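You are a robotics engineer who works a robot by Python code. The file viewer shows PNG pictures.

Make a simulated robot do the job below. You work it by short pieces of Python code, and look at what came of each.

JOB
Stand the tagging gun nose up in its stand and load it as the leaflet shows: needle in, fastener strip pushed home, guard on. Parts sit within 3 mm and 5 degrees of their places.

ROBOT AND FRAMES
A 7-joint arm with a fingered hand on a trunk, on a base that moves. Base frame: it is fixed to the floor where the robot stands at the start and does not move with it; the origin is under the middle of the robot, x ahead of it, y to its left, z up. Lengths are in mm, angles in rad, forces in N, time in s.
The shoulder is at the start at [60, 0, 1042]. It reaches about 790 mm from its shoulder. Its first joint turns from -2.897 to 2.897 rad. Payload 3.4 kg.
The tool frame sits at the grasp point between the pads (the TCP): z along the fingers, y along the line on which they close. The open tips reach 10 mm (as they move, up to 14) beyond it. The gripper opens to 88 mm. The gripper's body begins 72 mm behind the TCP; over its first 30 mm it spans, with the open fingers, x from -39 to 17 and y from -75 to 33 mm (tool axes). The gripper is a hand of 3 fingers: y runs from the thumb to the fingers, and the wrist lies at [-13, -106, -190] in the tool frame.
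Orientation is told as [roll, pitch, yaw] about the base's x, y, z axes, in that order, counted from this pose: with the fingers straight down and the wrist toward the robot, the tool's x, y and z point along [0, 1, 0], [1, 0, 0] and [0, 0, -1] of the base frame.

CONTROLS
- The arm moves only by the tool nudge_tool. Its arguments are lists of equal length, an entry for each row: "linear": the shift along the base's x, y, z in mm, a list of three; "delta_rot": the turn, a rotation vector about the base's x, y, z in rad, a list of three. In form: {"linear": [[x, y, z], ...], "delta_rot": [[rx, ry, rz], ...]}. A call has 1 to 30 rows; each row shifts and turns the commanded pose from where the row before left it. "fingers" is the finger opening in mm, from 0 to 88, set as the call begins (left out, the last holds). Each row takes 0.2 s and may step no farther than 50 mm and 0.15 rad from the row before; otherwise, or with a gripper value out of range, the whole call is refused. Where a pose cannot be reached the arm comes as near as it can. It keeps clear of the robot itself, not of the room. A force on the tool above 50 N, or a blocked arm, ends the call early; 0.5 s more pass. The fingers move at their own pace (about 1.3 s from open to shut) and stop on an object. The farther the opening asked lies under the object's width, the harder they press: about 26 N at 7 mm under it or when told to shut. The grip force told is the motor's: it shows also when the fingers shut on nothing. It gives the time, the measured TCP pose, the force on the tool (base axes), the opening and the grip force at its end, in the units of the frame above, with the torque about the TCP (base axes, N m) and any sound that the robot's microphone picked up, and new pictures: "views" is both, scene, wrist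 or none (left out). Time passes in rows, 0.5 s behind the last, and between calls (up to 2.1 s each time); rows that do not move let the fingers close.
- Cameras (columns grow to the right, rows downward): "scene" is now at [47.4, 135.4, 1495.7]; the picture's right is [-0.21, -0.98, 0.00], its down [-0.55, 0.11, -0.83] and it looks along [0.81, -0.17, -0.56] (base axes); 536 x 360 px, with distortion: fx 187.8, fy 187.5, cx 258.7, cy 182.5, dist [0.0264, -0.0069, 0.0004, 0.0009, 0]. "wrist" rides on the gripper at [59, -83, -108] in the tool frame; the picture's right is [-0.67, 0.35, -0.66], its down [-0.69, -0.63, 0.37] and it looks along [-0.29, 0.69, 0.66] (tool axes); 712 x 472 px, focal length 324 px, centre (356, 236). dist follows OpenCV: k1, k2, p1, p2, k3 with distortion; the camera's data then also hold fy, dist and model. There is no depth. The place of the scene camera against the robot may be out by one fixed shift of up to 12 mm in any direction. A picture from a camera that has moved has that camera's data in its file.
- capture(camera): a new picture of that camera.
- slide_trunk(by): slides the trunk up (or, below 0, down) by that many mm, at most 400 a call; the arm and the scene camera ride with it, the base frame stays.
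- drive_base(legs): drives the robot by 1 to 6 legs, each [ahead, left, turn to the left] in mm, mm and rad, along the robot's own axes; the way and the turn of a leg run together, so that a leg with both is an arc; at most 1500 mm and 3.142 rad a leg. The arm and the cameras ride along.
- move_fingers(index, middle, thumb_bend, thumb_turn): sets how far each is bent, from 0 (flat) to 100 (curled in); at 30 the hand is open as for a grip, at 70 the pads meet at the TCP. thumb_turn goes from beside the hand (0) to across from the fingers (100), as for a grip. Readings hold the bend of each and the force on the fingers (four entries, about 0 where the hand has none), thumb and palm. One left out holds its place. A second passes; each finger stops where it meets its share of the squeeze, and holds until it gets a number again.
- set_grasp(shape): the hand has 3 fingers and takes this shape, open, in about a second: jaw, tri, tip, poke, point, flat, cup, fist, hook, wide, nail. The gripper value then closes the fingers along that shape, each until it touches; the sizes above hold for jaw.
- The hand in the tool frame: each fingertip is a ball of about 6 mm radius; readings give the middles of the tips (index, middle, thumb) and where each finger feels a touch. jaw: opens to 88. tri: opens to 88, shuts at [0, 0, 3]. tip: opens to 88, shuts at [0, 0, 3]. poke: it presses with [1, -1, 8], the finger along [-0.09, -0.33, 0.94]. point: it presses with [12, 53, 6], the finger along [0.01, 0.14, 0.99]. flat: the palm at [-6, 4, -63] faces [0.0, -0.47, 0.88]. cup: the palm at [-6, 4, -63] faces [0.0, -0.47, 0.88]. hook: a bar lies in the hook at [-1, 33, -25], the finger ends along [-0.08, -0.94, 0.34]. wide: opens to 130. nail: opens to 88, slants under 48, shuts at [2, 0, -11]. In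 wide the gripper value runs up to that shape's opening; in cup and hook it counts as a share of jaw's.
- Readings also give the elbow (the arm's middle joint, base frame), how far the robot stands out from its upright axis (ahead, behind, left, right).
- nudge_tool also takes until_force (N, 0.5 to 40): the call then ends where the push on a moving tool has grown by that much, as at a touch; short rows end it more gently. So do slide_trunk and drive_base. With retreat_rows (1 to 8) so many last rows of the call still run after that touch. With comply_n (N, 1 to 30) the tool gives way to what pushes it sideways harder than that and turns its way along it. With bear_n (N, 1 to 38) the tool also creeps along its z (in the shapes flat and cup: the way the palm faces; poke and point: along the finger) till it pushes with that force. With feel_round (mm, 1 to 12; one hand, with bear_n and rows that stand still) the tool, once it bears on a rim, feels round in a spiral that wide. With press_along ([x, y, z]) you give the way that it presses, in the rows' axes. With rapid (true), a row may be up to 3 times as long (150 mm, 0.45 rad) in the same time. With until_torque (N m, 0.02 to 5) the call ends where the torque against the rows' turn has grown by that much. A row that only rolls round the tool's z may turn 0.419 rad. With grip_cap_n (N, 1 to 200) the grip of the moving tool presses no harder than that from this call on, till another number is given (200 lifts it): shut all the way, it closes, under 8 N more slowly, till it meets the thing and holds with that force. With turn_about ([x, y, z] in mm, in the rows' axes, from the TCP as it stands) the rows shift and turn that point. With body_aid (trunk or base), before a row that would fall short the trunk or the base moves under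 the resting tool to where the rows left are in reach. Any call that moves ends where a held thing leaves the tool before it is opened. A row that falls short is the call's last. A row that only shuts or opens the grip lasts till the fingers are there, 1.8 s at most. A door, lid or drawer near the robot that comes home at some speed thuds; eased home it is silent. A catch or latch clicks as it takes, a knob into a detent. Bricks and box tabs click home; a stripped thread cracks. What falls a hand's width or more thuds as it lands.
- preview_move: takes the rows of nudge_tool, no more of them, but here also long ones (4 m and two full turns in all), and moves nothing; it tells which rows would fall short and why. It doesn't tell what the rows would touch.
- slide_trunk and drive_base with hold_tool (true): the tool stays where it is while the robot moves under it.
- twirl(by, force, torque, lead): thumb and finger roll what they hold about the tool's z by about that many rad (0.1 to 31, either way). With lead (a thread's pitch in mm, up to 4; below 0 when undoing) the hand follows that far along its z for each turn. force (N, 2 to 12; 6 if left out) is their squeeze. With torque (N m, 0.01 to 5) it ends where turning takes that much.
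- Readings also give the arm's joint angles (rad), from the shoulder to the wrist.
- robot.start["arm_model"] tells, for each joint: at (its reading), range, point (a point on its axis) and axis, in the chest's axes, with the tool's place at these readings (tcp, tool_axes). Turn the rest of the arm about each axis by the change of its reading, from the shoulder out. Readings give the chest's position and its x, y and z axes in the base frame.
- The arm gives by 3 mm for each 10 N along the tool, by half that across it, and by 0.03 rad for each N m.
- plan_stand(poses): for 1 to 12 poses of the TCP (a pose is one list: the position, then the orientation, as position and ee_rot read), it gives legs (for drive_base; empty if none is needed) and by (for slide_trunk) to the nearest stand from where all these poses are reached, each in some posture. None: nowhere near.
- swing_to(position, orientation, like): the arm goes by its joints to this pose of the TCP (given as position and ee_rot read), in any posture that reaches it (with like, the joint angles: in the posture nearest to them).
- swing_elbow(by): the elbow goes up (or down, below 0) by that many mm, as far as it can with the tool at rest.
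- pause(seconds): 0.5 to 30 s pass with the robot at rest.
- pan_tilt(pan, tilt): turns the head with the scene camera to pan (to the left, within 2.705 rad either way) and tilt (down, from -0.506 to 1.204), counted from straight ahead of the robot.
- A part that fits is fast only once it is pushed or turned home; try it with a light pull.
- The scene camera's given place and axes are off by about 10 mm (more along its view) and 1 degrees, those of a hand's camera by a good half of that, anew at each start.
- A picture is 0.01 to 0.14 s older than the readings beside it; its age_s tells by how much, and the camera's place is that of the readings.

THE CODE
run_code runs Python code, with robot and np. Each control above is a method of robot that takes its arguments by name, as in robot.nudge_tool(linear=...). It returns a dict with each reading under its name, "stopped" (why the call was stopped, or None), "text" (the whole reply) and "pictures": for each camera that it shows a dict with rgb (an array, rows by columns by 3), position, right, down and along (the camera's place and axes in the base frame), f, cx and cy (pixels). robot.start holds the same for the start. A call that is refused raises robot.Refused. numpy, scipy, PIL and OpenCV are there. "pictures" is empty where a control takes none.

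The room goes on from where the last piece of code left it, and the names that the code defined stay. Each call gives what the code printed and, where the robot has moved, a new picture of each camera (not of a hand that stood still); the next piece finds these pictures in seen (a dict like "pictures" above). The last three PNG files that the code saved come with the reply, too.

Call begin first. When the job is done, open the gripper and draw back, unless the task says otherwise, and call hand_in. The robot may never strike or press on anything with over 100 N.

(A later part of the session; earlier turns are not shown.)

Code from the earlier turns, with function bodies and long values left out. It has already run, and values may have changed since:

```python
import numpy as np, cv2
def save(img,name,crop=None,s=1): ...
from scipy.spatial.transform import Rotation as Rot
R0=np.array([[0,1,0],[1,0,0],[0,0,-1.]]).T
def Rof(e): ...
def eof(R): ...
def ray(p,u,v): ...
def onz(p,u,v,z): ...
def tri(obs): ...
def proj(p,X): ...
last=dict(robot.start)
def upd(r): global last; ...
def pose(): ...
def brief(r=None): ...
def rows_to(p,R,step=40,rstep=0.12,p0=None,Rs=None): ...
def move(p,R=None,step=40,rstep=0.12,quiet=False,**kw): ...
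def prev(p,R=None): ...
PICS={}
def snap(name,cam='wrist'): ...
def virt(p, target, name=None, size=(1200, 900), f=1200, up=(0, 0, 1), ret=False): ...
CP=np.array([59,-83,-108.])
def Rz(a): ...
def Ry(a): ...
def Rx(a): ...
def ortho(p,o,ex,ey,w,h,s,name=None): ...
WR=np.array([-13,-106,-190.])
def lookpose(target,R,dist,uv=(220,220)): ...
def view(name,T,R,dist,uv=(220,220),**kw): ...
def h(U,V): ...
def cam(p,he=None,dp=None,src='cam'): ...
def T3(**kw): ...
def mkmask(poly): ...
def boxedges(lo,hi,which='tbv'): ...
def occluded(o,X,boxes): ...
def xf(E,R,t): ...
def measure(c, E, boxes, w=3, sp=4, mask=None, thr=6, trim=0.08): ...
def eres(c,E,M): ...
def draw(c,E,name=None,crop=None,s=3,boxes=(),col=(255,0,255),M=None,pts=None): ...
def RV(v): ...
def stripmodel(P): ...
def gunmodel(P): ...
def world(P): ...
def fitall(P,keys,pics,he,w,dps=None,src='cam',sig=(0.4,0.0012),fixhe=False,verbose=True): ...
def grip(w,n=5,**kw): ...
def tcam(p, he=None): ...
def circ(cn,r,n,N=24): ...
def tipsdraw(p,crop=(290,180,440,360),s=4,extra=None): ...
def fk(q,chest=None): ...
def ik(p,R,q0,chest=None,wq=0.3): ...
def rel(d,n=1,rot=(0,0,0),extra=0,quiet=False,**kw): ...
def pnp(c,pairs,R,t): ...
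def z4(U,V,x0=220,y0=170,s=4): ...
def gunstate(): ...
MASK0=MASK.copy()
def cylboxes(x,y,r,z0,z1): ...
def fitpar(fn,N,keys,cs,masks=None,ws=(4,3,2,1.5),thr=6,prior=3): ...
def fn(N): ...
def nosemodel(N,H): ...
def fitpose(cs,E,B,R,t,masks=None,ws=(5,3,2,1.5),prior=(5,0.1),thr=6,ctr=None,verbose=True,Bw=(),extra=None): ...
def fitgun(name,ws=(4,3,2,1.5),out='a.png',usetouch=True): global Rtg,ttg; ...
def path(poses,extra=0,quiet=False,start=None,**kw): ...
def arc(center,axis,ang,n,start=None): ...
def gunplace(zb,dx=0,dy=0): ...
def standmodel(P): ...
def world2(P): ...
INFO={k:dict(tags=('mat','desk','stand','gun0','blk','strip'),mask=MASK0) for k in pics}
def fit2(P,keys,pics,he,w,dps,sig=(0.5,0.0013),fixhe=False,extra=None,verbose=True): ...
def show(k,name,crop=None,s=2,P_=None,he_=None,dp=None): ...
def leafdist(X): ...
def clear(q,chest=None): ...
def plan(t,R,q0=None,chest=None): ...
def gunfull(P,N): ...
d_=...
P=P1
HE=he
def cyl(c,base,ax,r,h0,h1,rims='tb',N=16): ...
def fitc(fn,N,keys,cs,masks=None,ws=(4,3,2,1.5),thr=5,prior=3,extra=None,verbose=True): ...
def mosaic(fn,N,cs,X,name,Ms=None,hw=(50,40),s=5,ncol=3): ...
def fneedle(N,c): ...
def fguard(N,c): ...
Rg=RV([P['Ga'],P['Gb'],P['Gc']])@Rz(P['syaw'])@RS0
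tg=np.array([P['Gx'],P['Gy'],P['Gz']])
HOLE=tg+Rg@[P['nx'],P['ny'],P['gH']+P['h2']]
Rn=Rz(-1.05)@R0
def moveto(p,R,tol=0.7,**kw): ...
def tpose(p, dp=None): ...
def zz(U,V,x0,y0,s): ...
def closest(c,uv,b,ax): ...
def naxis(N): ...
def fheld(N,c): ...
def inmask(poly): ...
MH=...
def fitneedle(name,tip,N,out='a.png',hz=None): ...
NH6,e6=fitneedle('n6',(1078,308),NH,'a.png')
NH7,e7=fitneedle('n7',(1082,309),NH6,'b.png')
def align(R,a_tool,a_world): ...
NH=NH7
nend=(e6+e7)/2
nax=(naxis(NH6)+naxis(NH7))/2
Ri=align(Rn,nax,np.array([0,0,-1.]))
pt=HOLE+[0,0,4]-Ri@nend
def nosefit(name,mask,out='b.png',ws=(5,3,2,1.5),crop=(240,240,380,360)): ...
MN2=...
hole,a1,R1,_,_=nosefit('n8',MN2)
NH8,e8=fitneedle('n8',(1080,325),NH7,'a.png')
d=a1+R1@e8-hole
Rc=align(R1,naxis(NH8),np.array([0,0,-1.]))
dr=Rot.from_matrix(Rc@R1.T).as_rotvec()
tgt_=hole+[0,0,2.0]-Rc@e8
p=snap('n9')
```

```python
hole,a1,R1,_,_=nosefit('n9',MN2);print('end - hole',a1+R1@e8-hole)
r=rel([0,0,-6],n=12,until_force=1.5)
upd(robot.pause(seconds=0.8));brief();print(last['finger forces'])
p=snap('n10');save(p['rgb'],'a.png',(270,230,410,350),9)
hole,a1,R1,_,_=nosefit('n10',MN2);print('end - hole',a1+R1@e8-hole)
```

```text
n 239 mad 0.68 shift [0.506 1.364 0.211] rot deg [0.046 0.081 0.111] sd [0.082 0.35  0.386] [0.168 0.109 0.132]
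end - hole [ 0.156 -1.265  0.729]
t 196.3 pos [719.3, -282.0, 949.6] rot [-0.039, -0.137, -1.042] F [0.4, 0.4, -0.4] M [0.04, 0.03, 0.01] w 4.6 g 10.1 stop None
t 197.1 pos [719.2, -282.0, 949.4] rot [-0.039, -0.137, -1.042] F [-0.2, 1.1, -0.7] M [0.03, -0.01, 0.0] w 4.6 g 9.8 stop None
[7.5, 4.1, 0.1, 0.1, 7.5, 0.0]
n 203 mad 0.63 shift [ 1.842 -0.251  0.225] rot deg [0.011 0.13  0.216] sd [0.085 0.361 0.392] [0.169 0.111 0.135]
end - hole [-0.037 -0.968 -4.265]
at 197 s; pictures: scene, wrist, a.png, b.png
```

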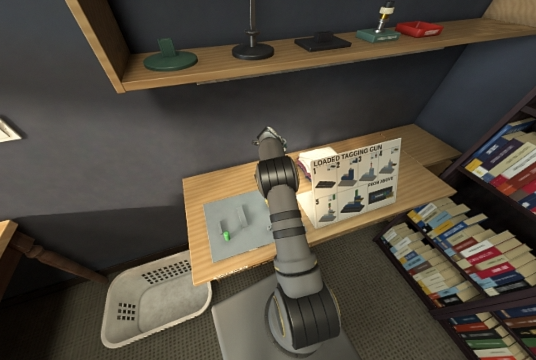

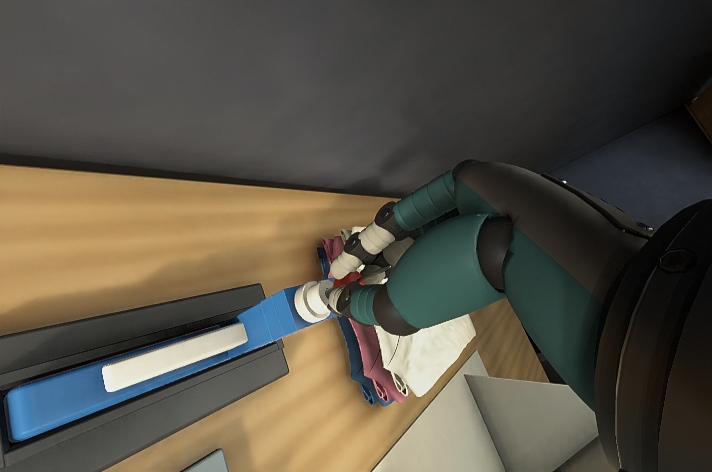

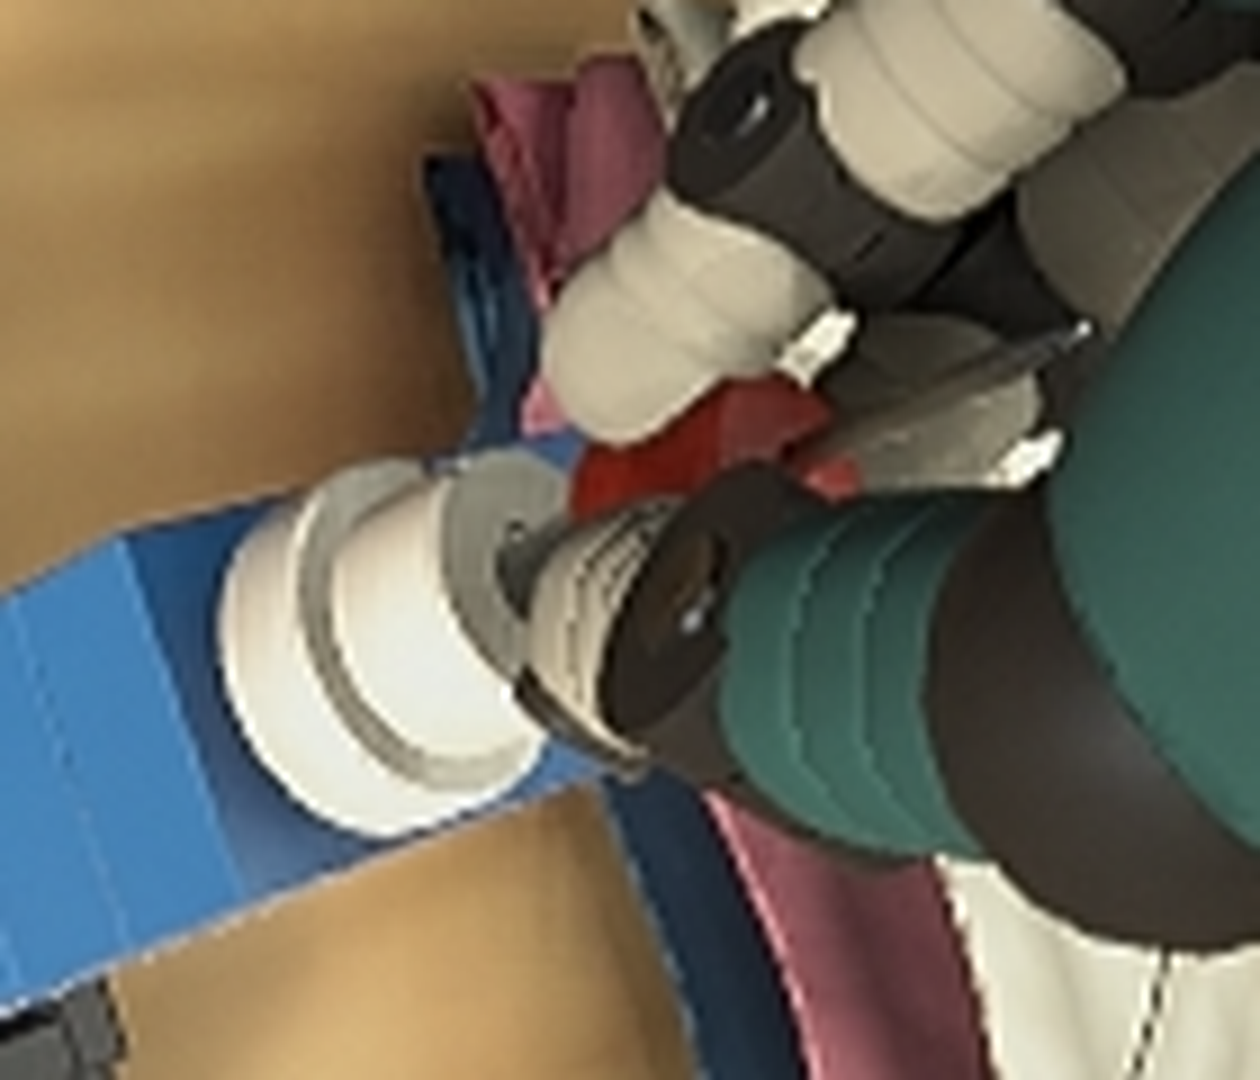

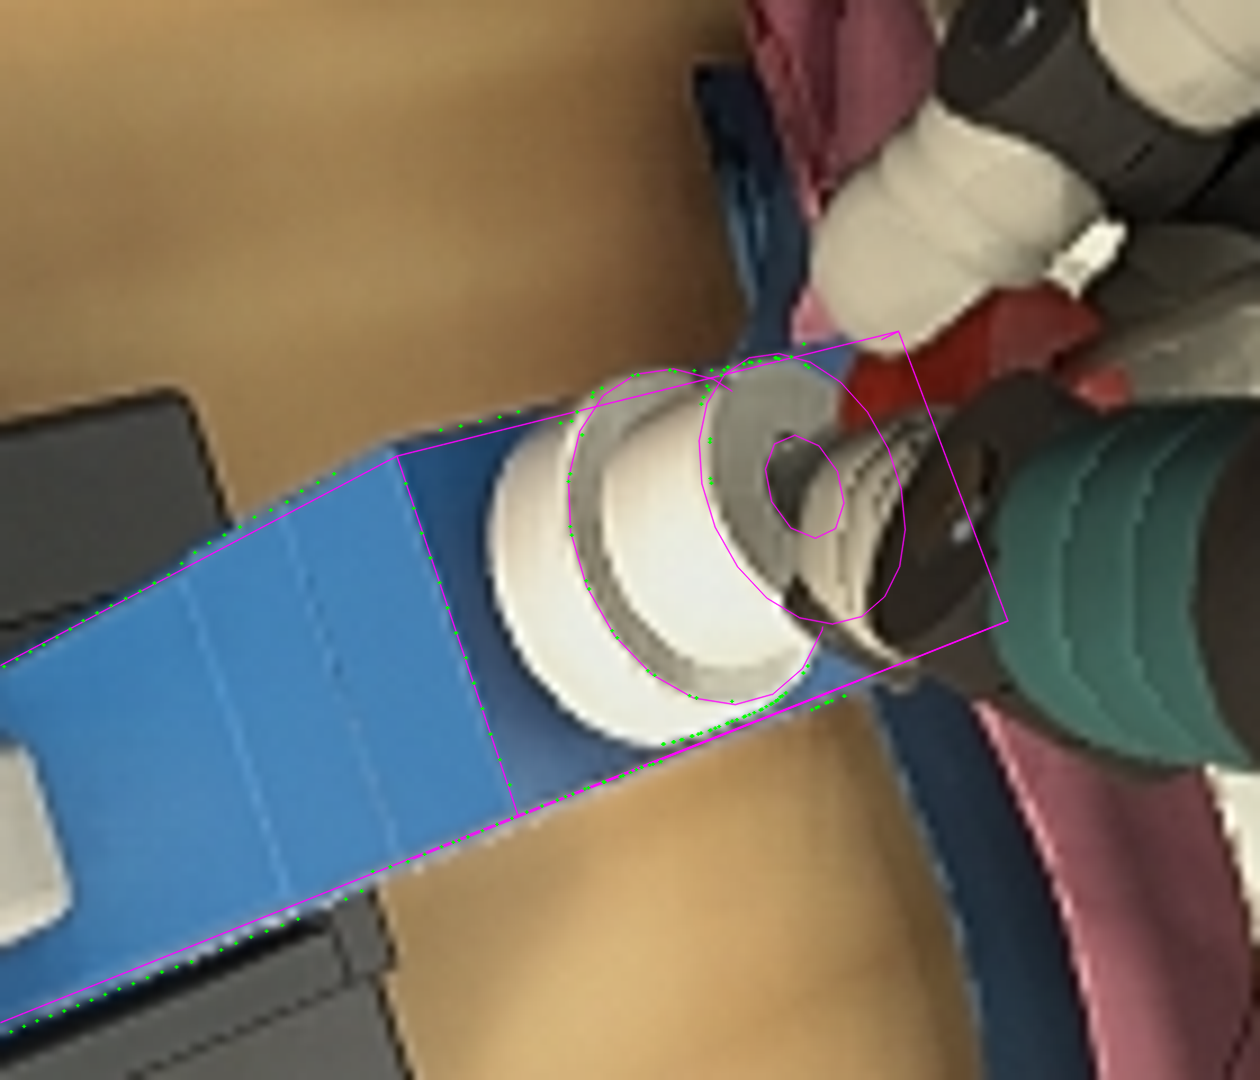

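```python
r=rel([-0.7,0.5,-11],n=16,until_force=3);print([l for l in r['text'].split('\n') if 'sound' in l or 'click' in l])
upd(robot.pause(seconds=0.8));brief();print(last['finger forces'],last.get('touch'))
p=snap('n11');save(p['rgb'],'a.png',(270,230,410,350),9)
hole,a1,R1,_,_=nosefit('n11',MN2);print('end - hole',a1+R1@e8-hole)
```

```text
t 201.1 pos [719.4, -281.8, 940.0] rot [-0.039, -0.139, -1.042] F [-0.5, 0.0, 2.0] M [0.02, 0.01, 0.01] w 4.7 g 10.5 stop stopped in row 16: the force on the tool changed by as much as was asked; the commanded pose now lies on the row's line, as far along as the tool got
[]
t 201.9 pos [720.0, -281.1, 940.6] rot [-0.046, -0.131, -1.043] F [-0.6, 0.7, 1.1] M [0.0, -0.02, 0.01] w 4.6 g 9.4 stop None
[7.5, 5.3, 0.1, 0.1, 7.9, 0.0] [[5.4, 3.6, 3.3], [-4.6, 5.0, 3.7], [-0.1, -4.3, 2.7]]
n 169 mad 0.43 shift [0.947 0.84  0.203] rot deg [0.046 0.32  0.146] sd [0.101 0.37  0.386] [0.169 0.115 0.129]
end - hole [  0.291  -2.117 -14.258]
at 202 s; pictures: scene, wrist, a.png, b.png
```

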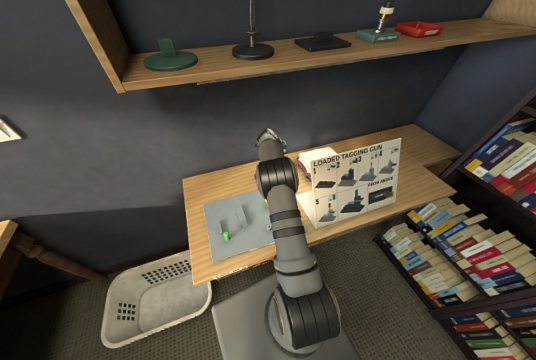

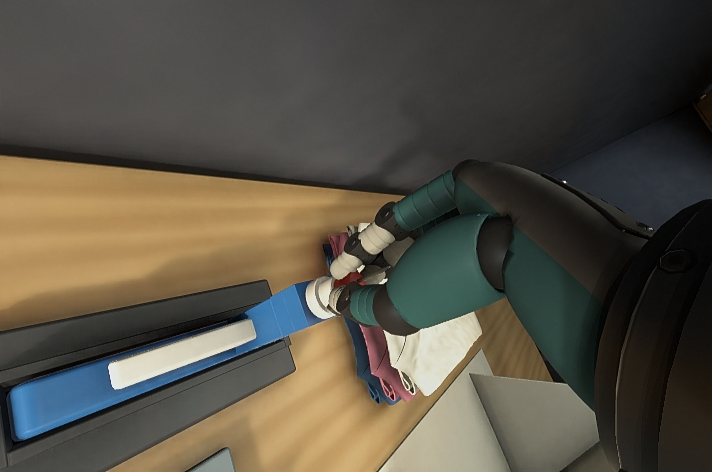

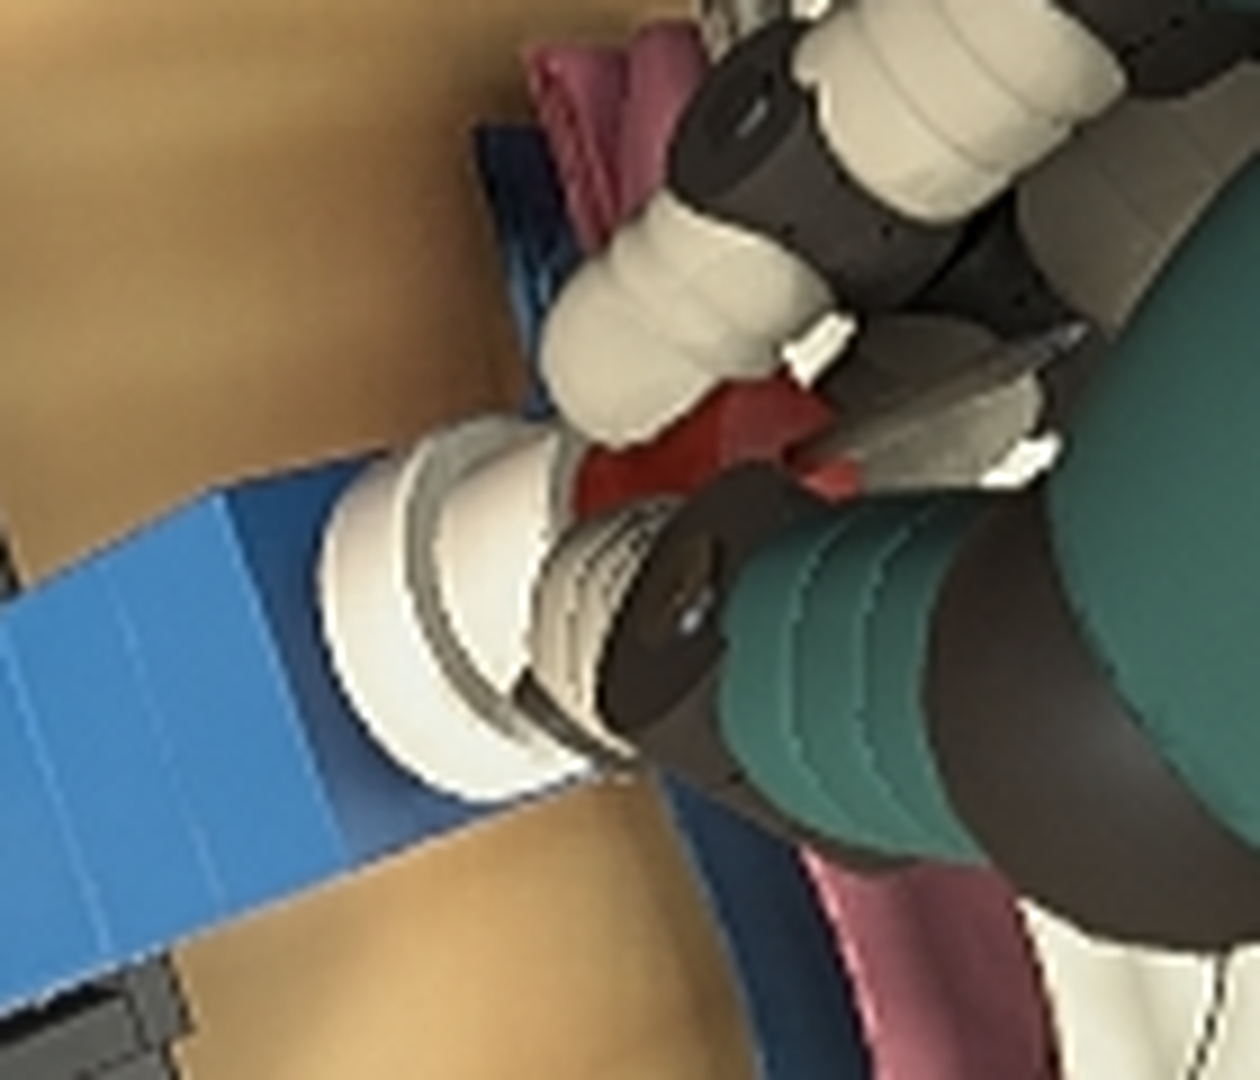

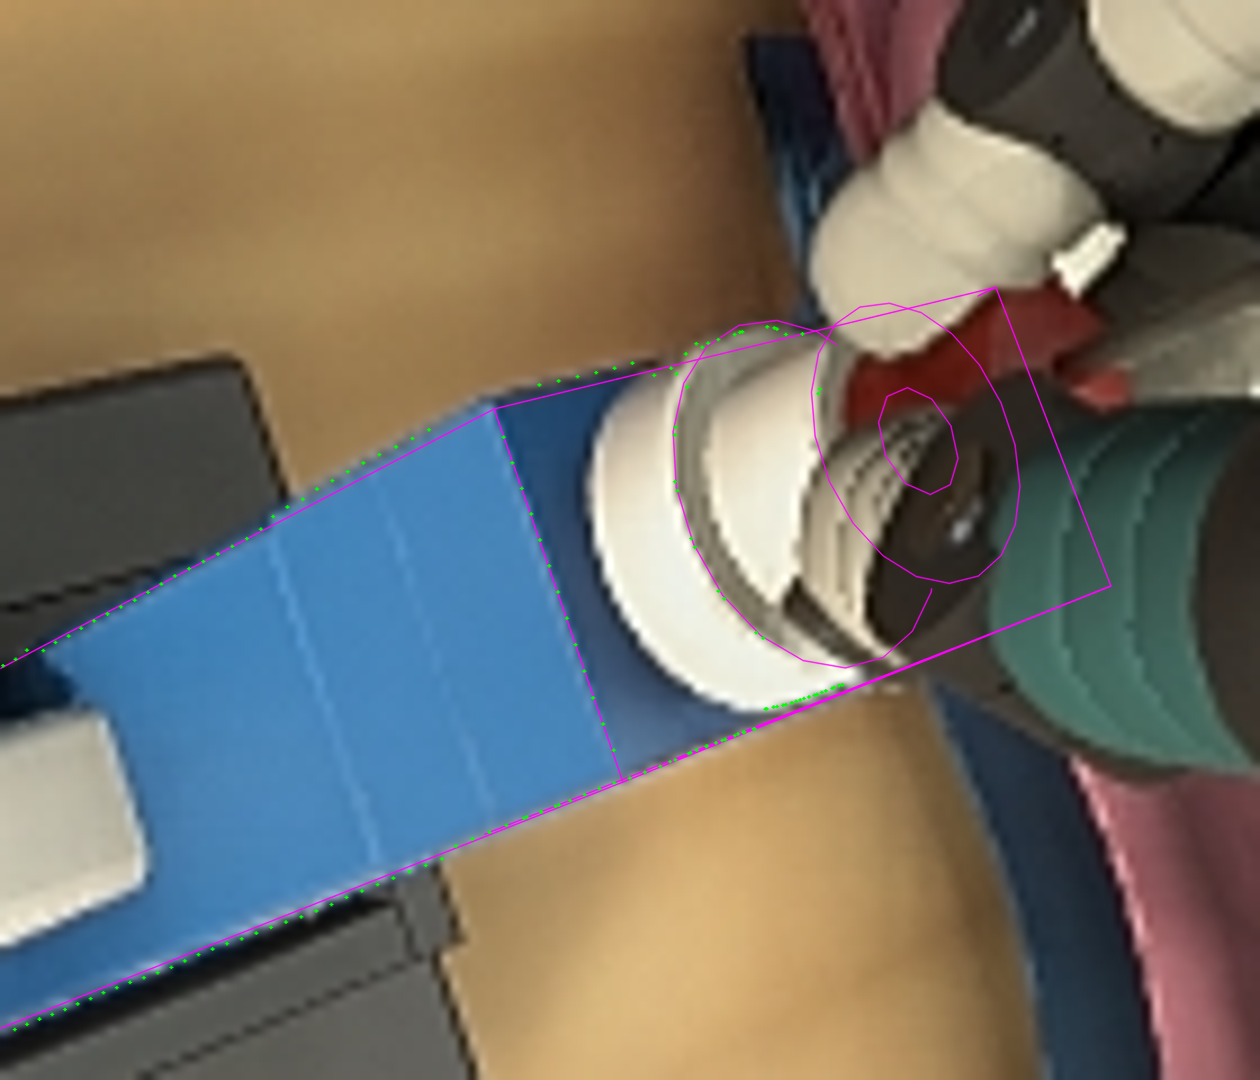

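```python
r=rel([0,0,-4],n=10,until_force=4);print([l for l in r['text'].split('\n') if 'sound' in l or 'click' in l])
upd(robot.pause(seconds=0.6));brief();print(last['finger forces'],last.get('touch'))
rel([0,0,0.8],extra=2)
r=grip(14,4);r=grip(34,4);brief()
p=snap('n12');save(p['rgb'],'a.png',(270,230,410,350),9)
rel([0,0,45],n=9,extra=2,until_force=3)
p=snap('n13');save(p['rgb'],'b.png',(230,240,370,360),9)
```

```text
t 204.0 pos [719.4, -280.0, 940.7] rot [-0.046, -0.133, -1.043] F [0.1, -0.6, 2.1] M [-0.01, 0.0, 0.02] w 4.7 g 10.2 stop stopped in row 8: the force on the tool changed by as much as was asked; the commanded pose now lies on the row's line, as far along as the tool got
[]
t 204.6 pos [719.5, -279.9, 940.7] rot [-0.046, -0.133, -1.043] F [0.0, 0.9, 1.1] M [-0.01, 0.0, -0.01] w 4.7 g 10.2 stop None
[7.5, 5.4, 0.1, 0.0, 7.4, 0.1] [[4.9, 4.2, 4.0], [-5.3, 6.0, 4.1], [0.2, -5.7, 2.7]]
t 205.3 pos [719.5, -279.6, 941.0] rot [-0.046, -0.131, -1.043] F [0.0, 0.4, 0.3] M [0.02, 0.01, 0.02] w 4.6 g 9.6 stop None
t 208.5 pos [719.3, -280.4, 941.7] rot [-0.046, -0.133, -1.043] F [0.1, 0.8, 0.2] M [0.0, -0.01, 0.02] w 32.6 g 0.2 stop None
t 210.9 pos [720.8, -281.3, 986.7] rot [-0.046, -0.131, -1.043] F [-0.7, 0.9, -0.2] M [-0.02, -0.01, 0.04] w 32.6 g 0.0 stop None
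at 211 s; pictures: scene, wrist, a.png, b.png
```

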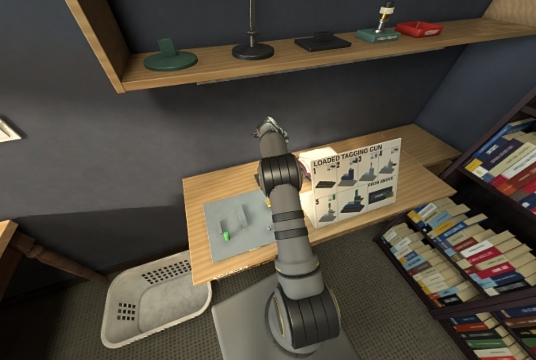

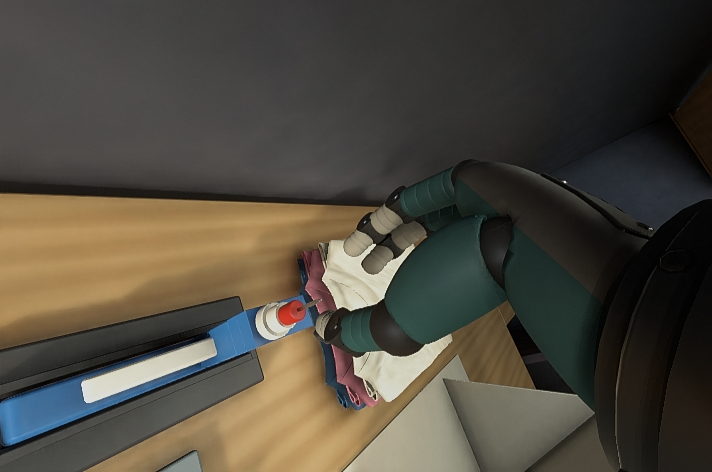

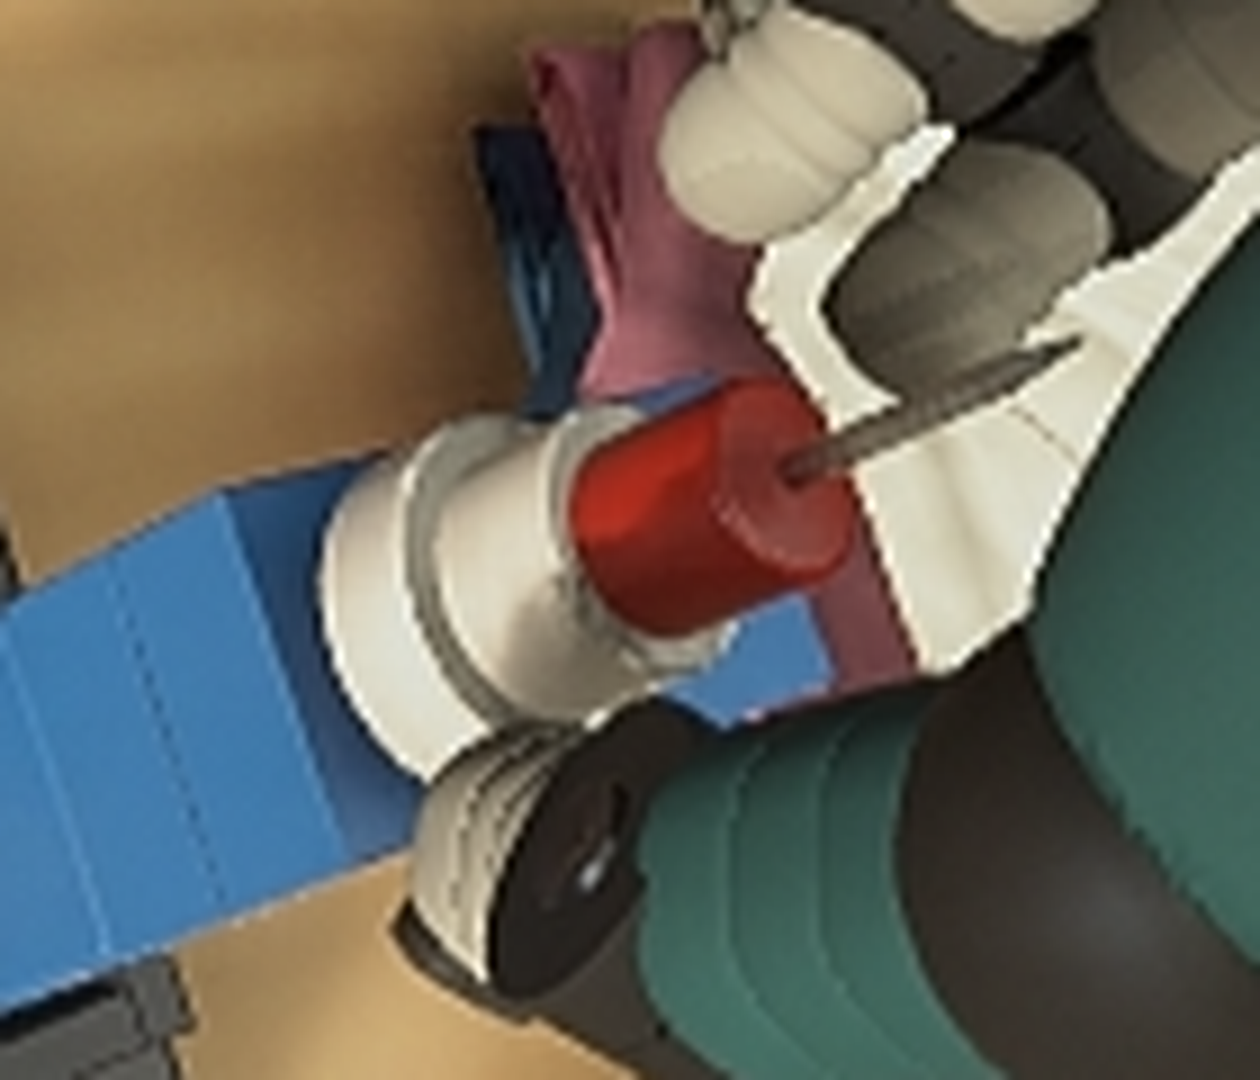

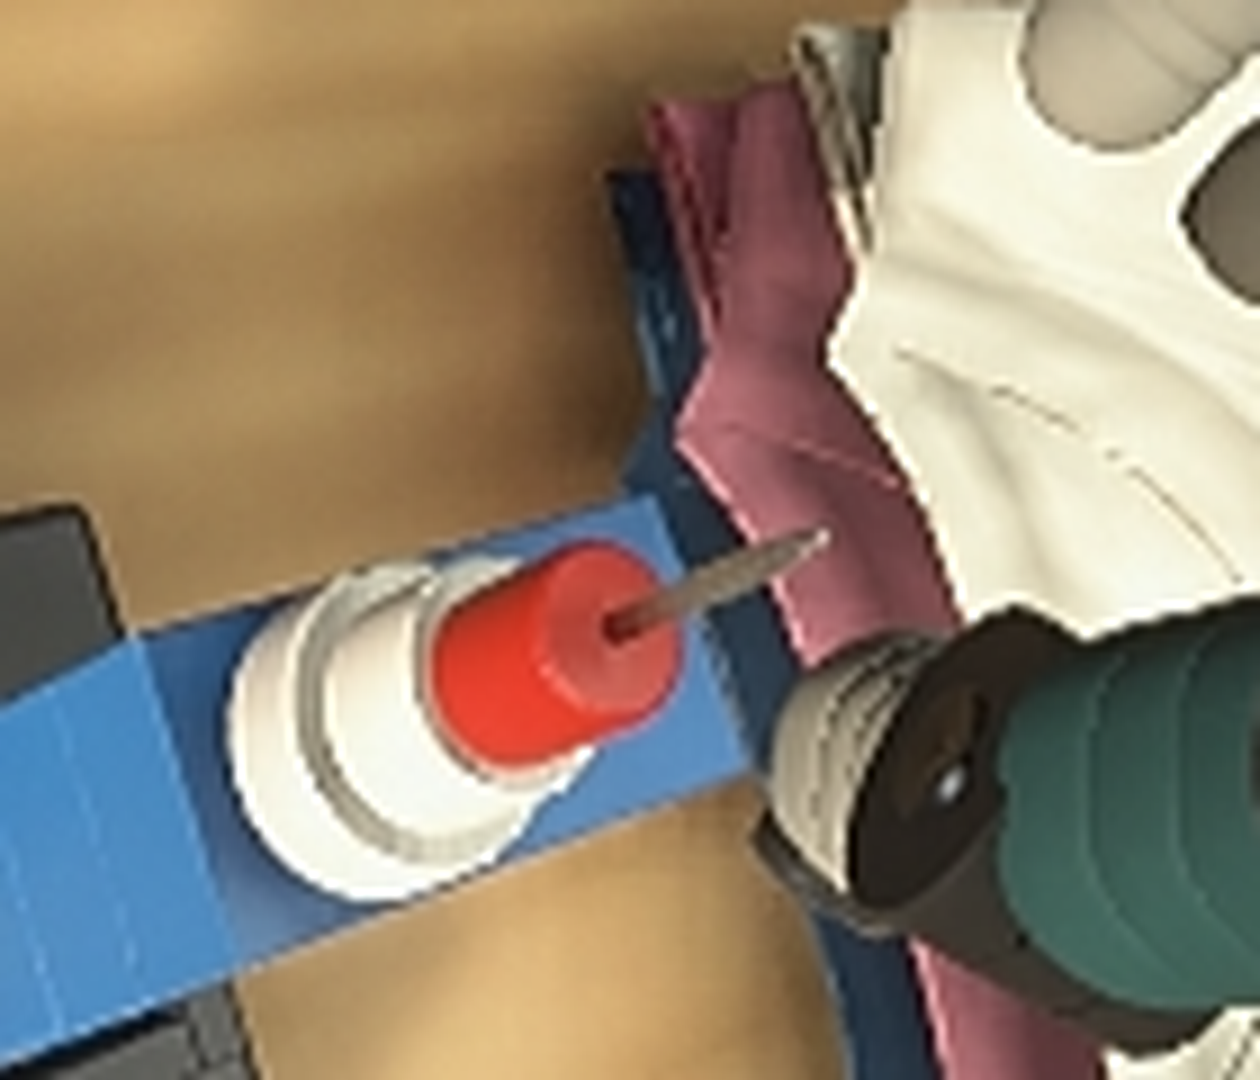

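```python
move([640,-170,1010],Rz(-0.8)@R0,step=25)
move([520,-60,1000],Rz(-0.5)@R0,step=30)
r=upd(robot.pan_tilt(pan=-1.2,tilt=1.1));p=r['pictures']['scene'];PICS['right']=p
pts=[[x,y,0] for x in(-150,100,360) for y in(-240,-400,-600)]
_=draw(p,[],'a.png',(0,0,536,360),2.5,pts=np.array(pts,float))
Rst=Rz(P['syaw'])@R0
pins=tg+Rg@[49.5,-21,P['slz']+3]
for ch in([90,0,1107],[105,-100,1107],[105,-150,1107],[105,-200,1107]):
    print(ch);plan(pins,Rst,[0.5,0.7,0,1.3,0,0.6,0],ch);plan([557,-179,835],Rst,[0.2,0.3,0,2.2,0,0.3,0],ch)
```

```text
t 212.8 pos [638.8, -167.4, 1009.4] rot [0.006, -0.005, -0.798] F [-0.2, 1.0, -0.2] M [0.01, -0.01, 0.01] w 32.8 g 0.1 stop None
t 214.5 pos [517.9, -61.2, 999.9] rot [0.003, 0.003, -0.506] F [0.6, 0.7, 0.6] M [0.01, 0.0, 0.07] w 32.8 g 0.0 stop None
[90, 0, 1107]
t [ 688. -360.  903.] q [ 0.81   1.252  0.323  0.663  0.129  0.725 -0.76 ] err 0.0 elbow [ 336. -179. 1158.] wrist [ 582. -362. 1093.] leaflet clearance (np.float64(46.0), np.float64(73.0), np.float64(103.0))
t [ 557 -179  835] q [ 0.938  0.717  0.426  2.042 -0.471 -0.143 -0.1  ] err 0.0 elbow [ 277. -149. 1283.] wrist [ 450. -181. 1025.] leaflet clearance (np.float64(109.0), np.float64(96.0), np.float64(167.0))
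[105, -100, 1107]
t [ 688. -360.  903.] q [ 0.843  0.914  0.428  1.339 -0.016  0.367 -0.553] err 0.0 elbow [ 326. -259. 1241.] wrist [ 582. -362. 1093.] leaflet clearance (np.float64(60.0), np.float64(73.0), np.float64(103.0))
t [ 557 -179  835] q [ 0.381  0.562  0.106  2.268 -0.212 -0.328  0.016] err 0.0 elbow [ 323. -159. 1309.] wrist [ 450. -181. 1025.] leaflet clearance (np.float64(109.0), np.float64(96.0), np.float64(167.0))
[105, -150, 1107]
t [ 688. -360.  903.] q [ 0.76   0.823  0.4    1.495 -0.059  0.271 -0.414] err 0.0 elbow [ 329. -287. 1261.] wrist [ 582. -362. 1093.] leaflet clearance (np.float64(63.0), np.float64(73.0), np.float64(103.0))
t [ 557 -179  835] q [ 0.128  0.543  0.021  2.306  0.013 -0.354 -0.025] err 0.0 elbow [ 329. -170. 1312.] wrist [ 450. -181. 1025.] leaflet clearance (np.float64(109.0), np.float64(96.0), np.float64(167.0))
[105, -200, 1107]
t [ 688. -360.  903.] q [ 0.624  0.743  0.33   1.612 -0.08   0.196 -0.272] err 0.0 elbow [ 335. -308. 1277.] wrist [ 582. -362. 1093.] leaflet clearance (np.float64(64.0), np.float64(73.0), np.float64(103.0))
t [ 557 -179  835] q [-0.121  0.542 -0.053  2.31   0.247 -0.357 -0.073] err 0.0 elbow [ 329. -182. 1313.] wrist [ 450. -181. 1025.] leaflet clearance (np.float64(109.0), np.float64(96.0), np.float64(167.0))
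at 216 s; pictures: scene, wrist, a.png
```

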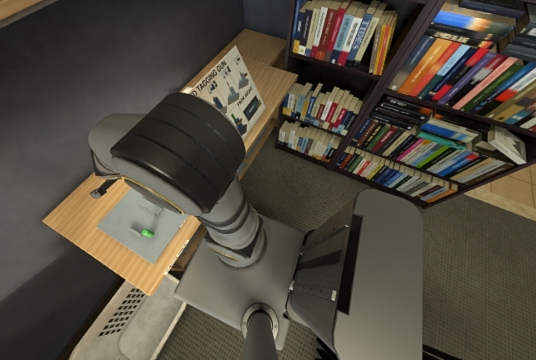

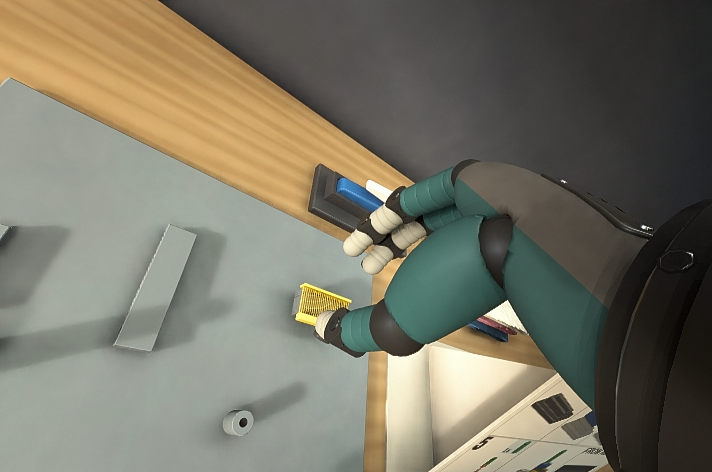

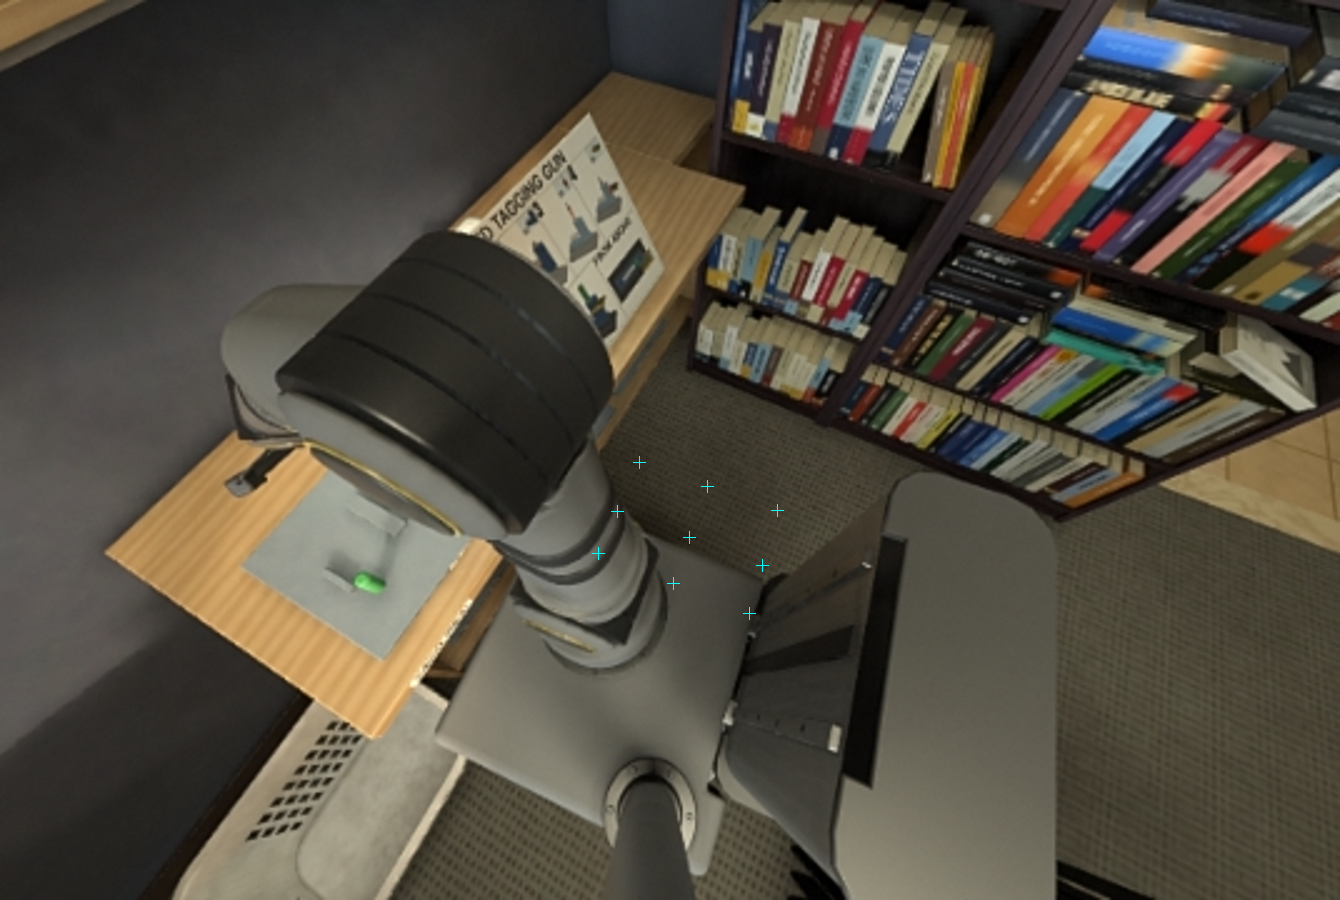

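```python
move([540,70,1000],Rz(-0.3)@R0,step=35)
r=upd(robot.drive_base(legs=[[10,-160,0]]));brief();print(last['robot x, y, heading'],last['chest position'],last['chest axes'],last['joint angles'])
r=upd(robot.pan_tilt(pan=-0.35,tilt=0.8))
r=upd(robot.set_grasp(shape='tri'))
```

```text
t 218.4 pos [542.2, 69.6, 1001.0] rot [-0.004, 0.0, -0.295] F [-0.1, 0.4, -0.3] M [0.01, 0.01, -0.02] w 32.8 g 0.1 stop None
t 219.9 pos [553.4, -88.2, 1000.1] rot [-0.007, 0.001, -0.297] F [-0.7, 0.5, 0.3] M [-0.01, 0.01, 0.02] w 32.8 g 0.2 stop None
[98.2, -156.6, 0.001] [100.7, -156.2, 1107.4] [[1.0, -0.0028, 0.0005], [0.0028, 1.0, -0.0015], [-0.0005, 0.0015, 1.0]] [-0.182, 0.035, 0.113, 2.244, -0.88, 0.459, 1.314]
at 222 s; pictures: scene, wrist
```

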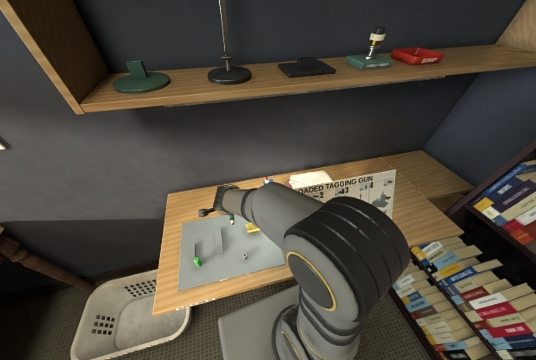

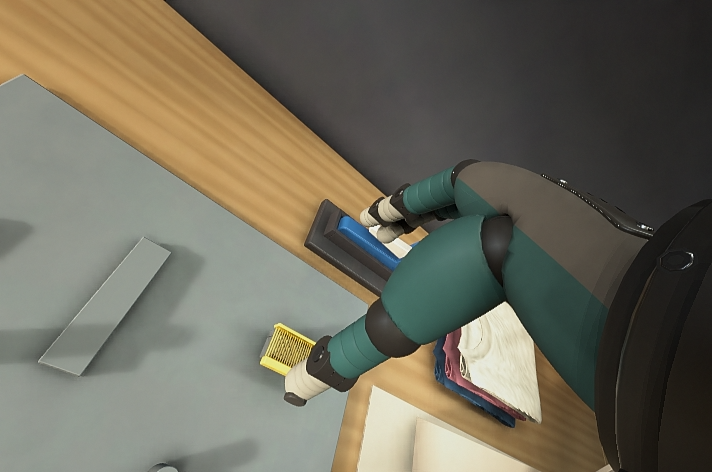

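```python
p=snap('d1');INFO['d1']=dict(tags=('mat','desk','stand','blk','strip'),mask=MASK0)
for w_ in(6,3,2): _,_,d_=fit2(P,['mW'],['d1'],HE,w_,d_ if w_<6 else {},sig=(3,0.004),fixhe=True)
print(d_)
show('d1','a.png',(0,60,480,440),2.5)
def z3(U,V): return zz(U,V,80,80,3)
print('cloth top',tri([(cam(PICS['e1']),*z3(625,140)),(cam(PICS['e2']),*z3(818,427)),(cam(PICS['e3']),*z3(718,465))]),tri([(cam(PICS['e1']),*z3(625,255)),(cam(PICS['e2']),*z3(748,497)),(cam(PICS['e3']),*z3(676,535))]))
SL=tg+Rg@[0,-4,P['slz']]
out=[]
for yaw in(-0.1,0.2,0.5):
  for pit in(-0.2,0,0.2):
    for rol in(-0.2,0,0.25):
      for uv in((130,110),(220,80),(250,160)):
        for d in(170,210):
            R=Rz(yaw)@Ry(pit)@Rx(rol)@R0;t=lookpose(SL,R,d,uv);camp=t+R@CP;v=camp-SL
            ang=(v@Rg[:,0])/d;wr=t+R@WR
            tipz=min((t+R@np.array([0,s,10]))[2] for s in(-50,50))
            if ang<0.4 or np.linalg.norm(wr-[160,-156,1108])>545 or tipz<915 or leafdist(wr)[0]<90: continue
            q,e=ik(t,R,np.array([0.7,0.8,0.2,1.3,0,0.5,-0.4]));cl=clear(q)
            if e<1 and min(cl)>75: out.append((round(ang,2),yaw,pit,rol,uv,d,t.round(),cl,round(tipz)))
out.sort(key=lambda o:-o[0]/o[5]*200)
for o in out[:8]:print(o)
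```

```text
n 358 mad 0.264 cost 209.5 he [-0.073  4.348 -9.155] [-0.03  -0.402 -0.043] sd [0. 0. 0.]
n 366 mad 0.252 cost 55.2 he [-0.073  4.348 -9.155] [-0.03  -0.402 -0.043] sd [0. 0. 0.]
n 347 mad 0.24 cost 26.7 he [-0.073  4.348 -9.155] [-0.03  -0.402 -0.043] sd [0. 0. 0.]
{'d1': array([ 1.37 , -2.679,  1.506,  0.003,  0.002,  0.003])}
cloth top (array([ 769.104, -439.191,  858.601]), [1.0, 0.4, 0.7]) (array([ 735.341, -409.111,  851.993]), [1.5, 1.5, 1.3])
(np.float64(0.55), 0.5, -0.2, -0.2, (130, 110), 210, array([ 727., -439.,  970.]), (np.float64(89.0), np.float64(114.0), np.float64(93.0)), 950)
(np.float64(0.52), 0.5, 0, -0.2, (220, 80), 210, array([ 703., -441.,  949.]), (np.float64(96.0), np.float64(121.0), np.float64(84.0)), 940)
at 222 s; pictures: a.png
```

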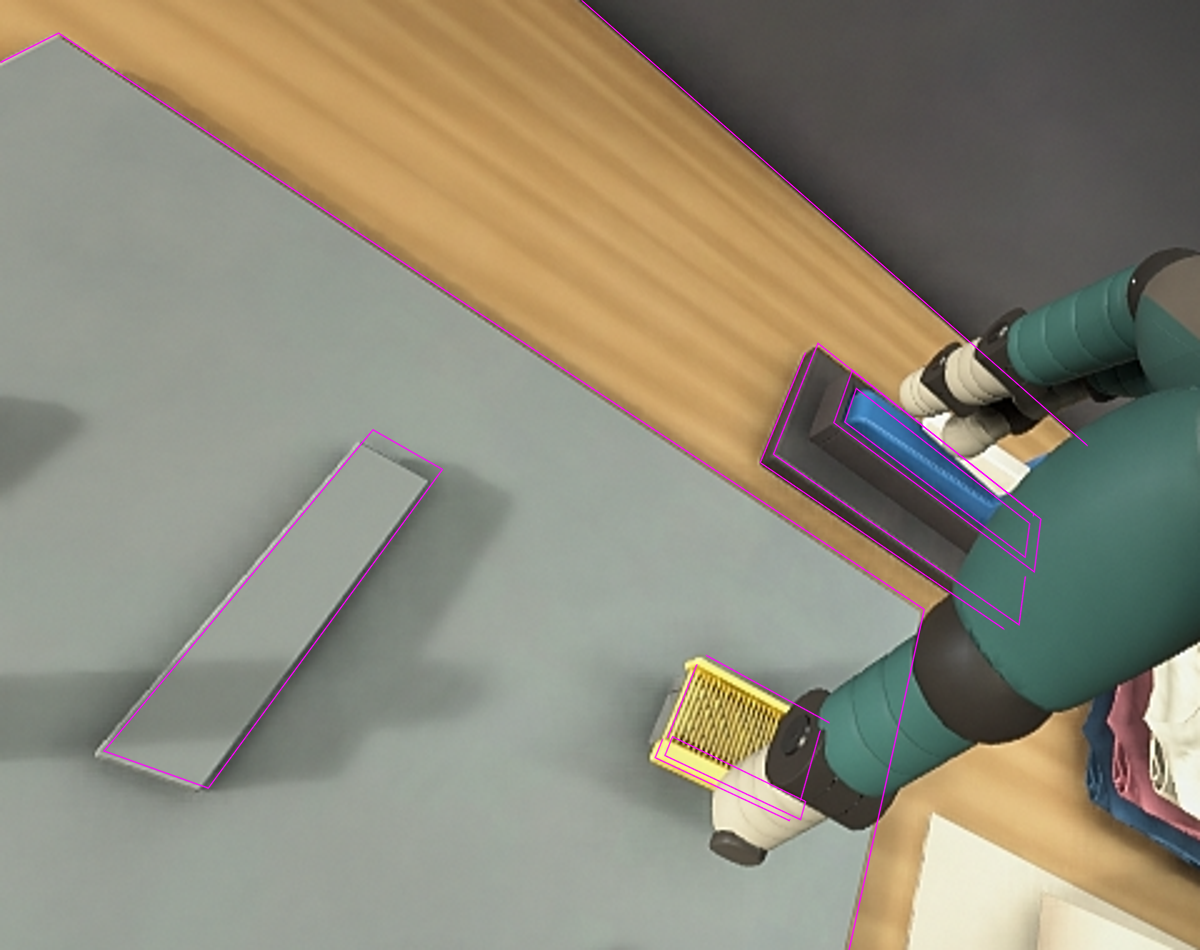

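```python
def chk(): print('q',last['joint angles'],'elbow',last['elbow'],'clear',clear(np.array(last['joint angles'])))
Rv=Rz(0.5)@Rx(-0.2)@R0;tv=lookpose(SL,Rv,210,(220,80))
move([660,-230,1020],Rz(0.1)@R0,step=25);chk()
prev([700,-430,1010],Rv)
move([700,-430,1010],Rv,step=20,rstep=0.06,until_force=6);chk()
```

```text
t 225.1 pos [657.8, -229.1, 1018.9] rot [-0.001, -0.001, 0.1] F [0.9, 0.5, 0.3] M [0.02, 0.01, 0.0] w 82.5 g 0.0 stop None
q [0.571, 0.372, 0.396, 1.765, 0.161, 0.421, -0.475] elbow [270.3, -215.1, 1337.3] clear (np.float64(155.0), np.float64(121.0), np.float64(135.0))
every row is in reach
fingertips at the last pose, as now bent (base frame): [[741.0, -401.0, 1006.0], [748.0, -414.0, 1008.0], [657.0, -454.0, 1009.0]]
t 234.0 pos [699.7, -431.0, 1011.2] rot [-0.197, -0.003, 0.497] F [0.8, 0.8, 0.6] M [-0.03, 0.02, 0.0] w 82.5 g 0.2 stop None
q [0.867, 0.923, 0.527, 0.976, 0.115, 0.855, -1.25] elbow [319.0, -319.7, 1241.2] clear (np.float64(149.0), np.float64(155.0), np.float64(91.0))
at 234 s; pictures: scene, wrist
```

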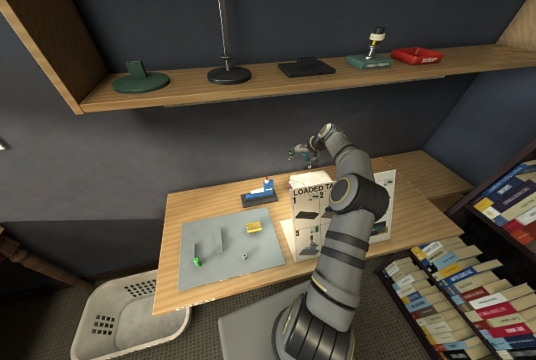

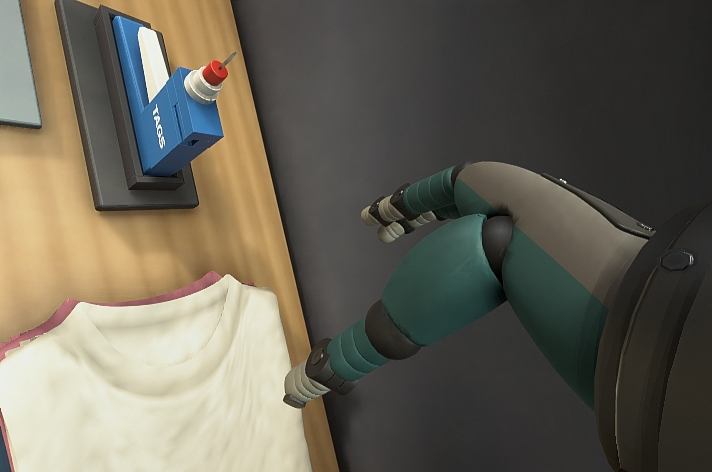

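```python
upd(robot.pause(seconds=0.5));p=snap('t1')
move(tv+[8,5,0],Rv,step=10,until_force=5);chk()
upd(robot.pause(seconds=0.5));p=snap('t2')
q=virt(cam(p),SL+[0,0,8],'a.png',size=(1000,1000),f=2800)
q=virt(cam(PICS['t1']),SL+[0,0,8],'b.png',size=(1000,1000),f=3200)
```

```text
t 237.6 pos [711.3, -435.0, 948.5] rot [-0.2, 0.004, 0.499] F [0.2, 0.1, 1.0] M [0.0, 0.01, 0.01] w 82.5 g 0.0 stop None
q [0.838, 1.065, 0.511, 0.927, 0.101, 0.771, -1.3] elbow [331.9, -324.1, 1206.2] clear (np.float64(98.0), np.float64(129.0), np.float64(94.0))
at 238 s; pictures: scene, wrist, a.png, b.png
```

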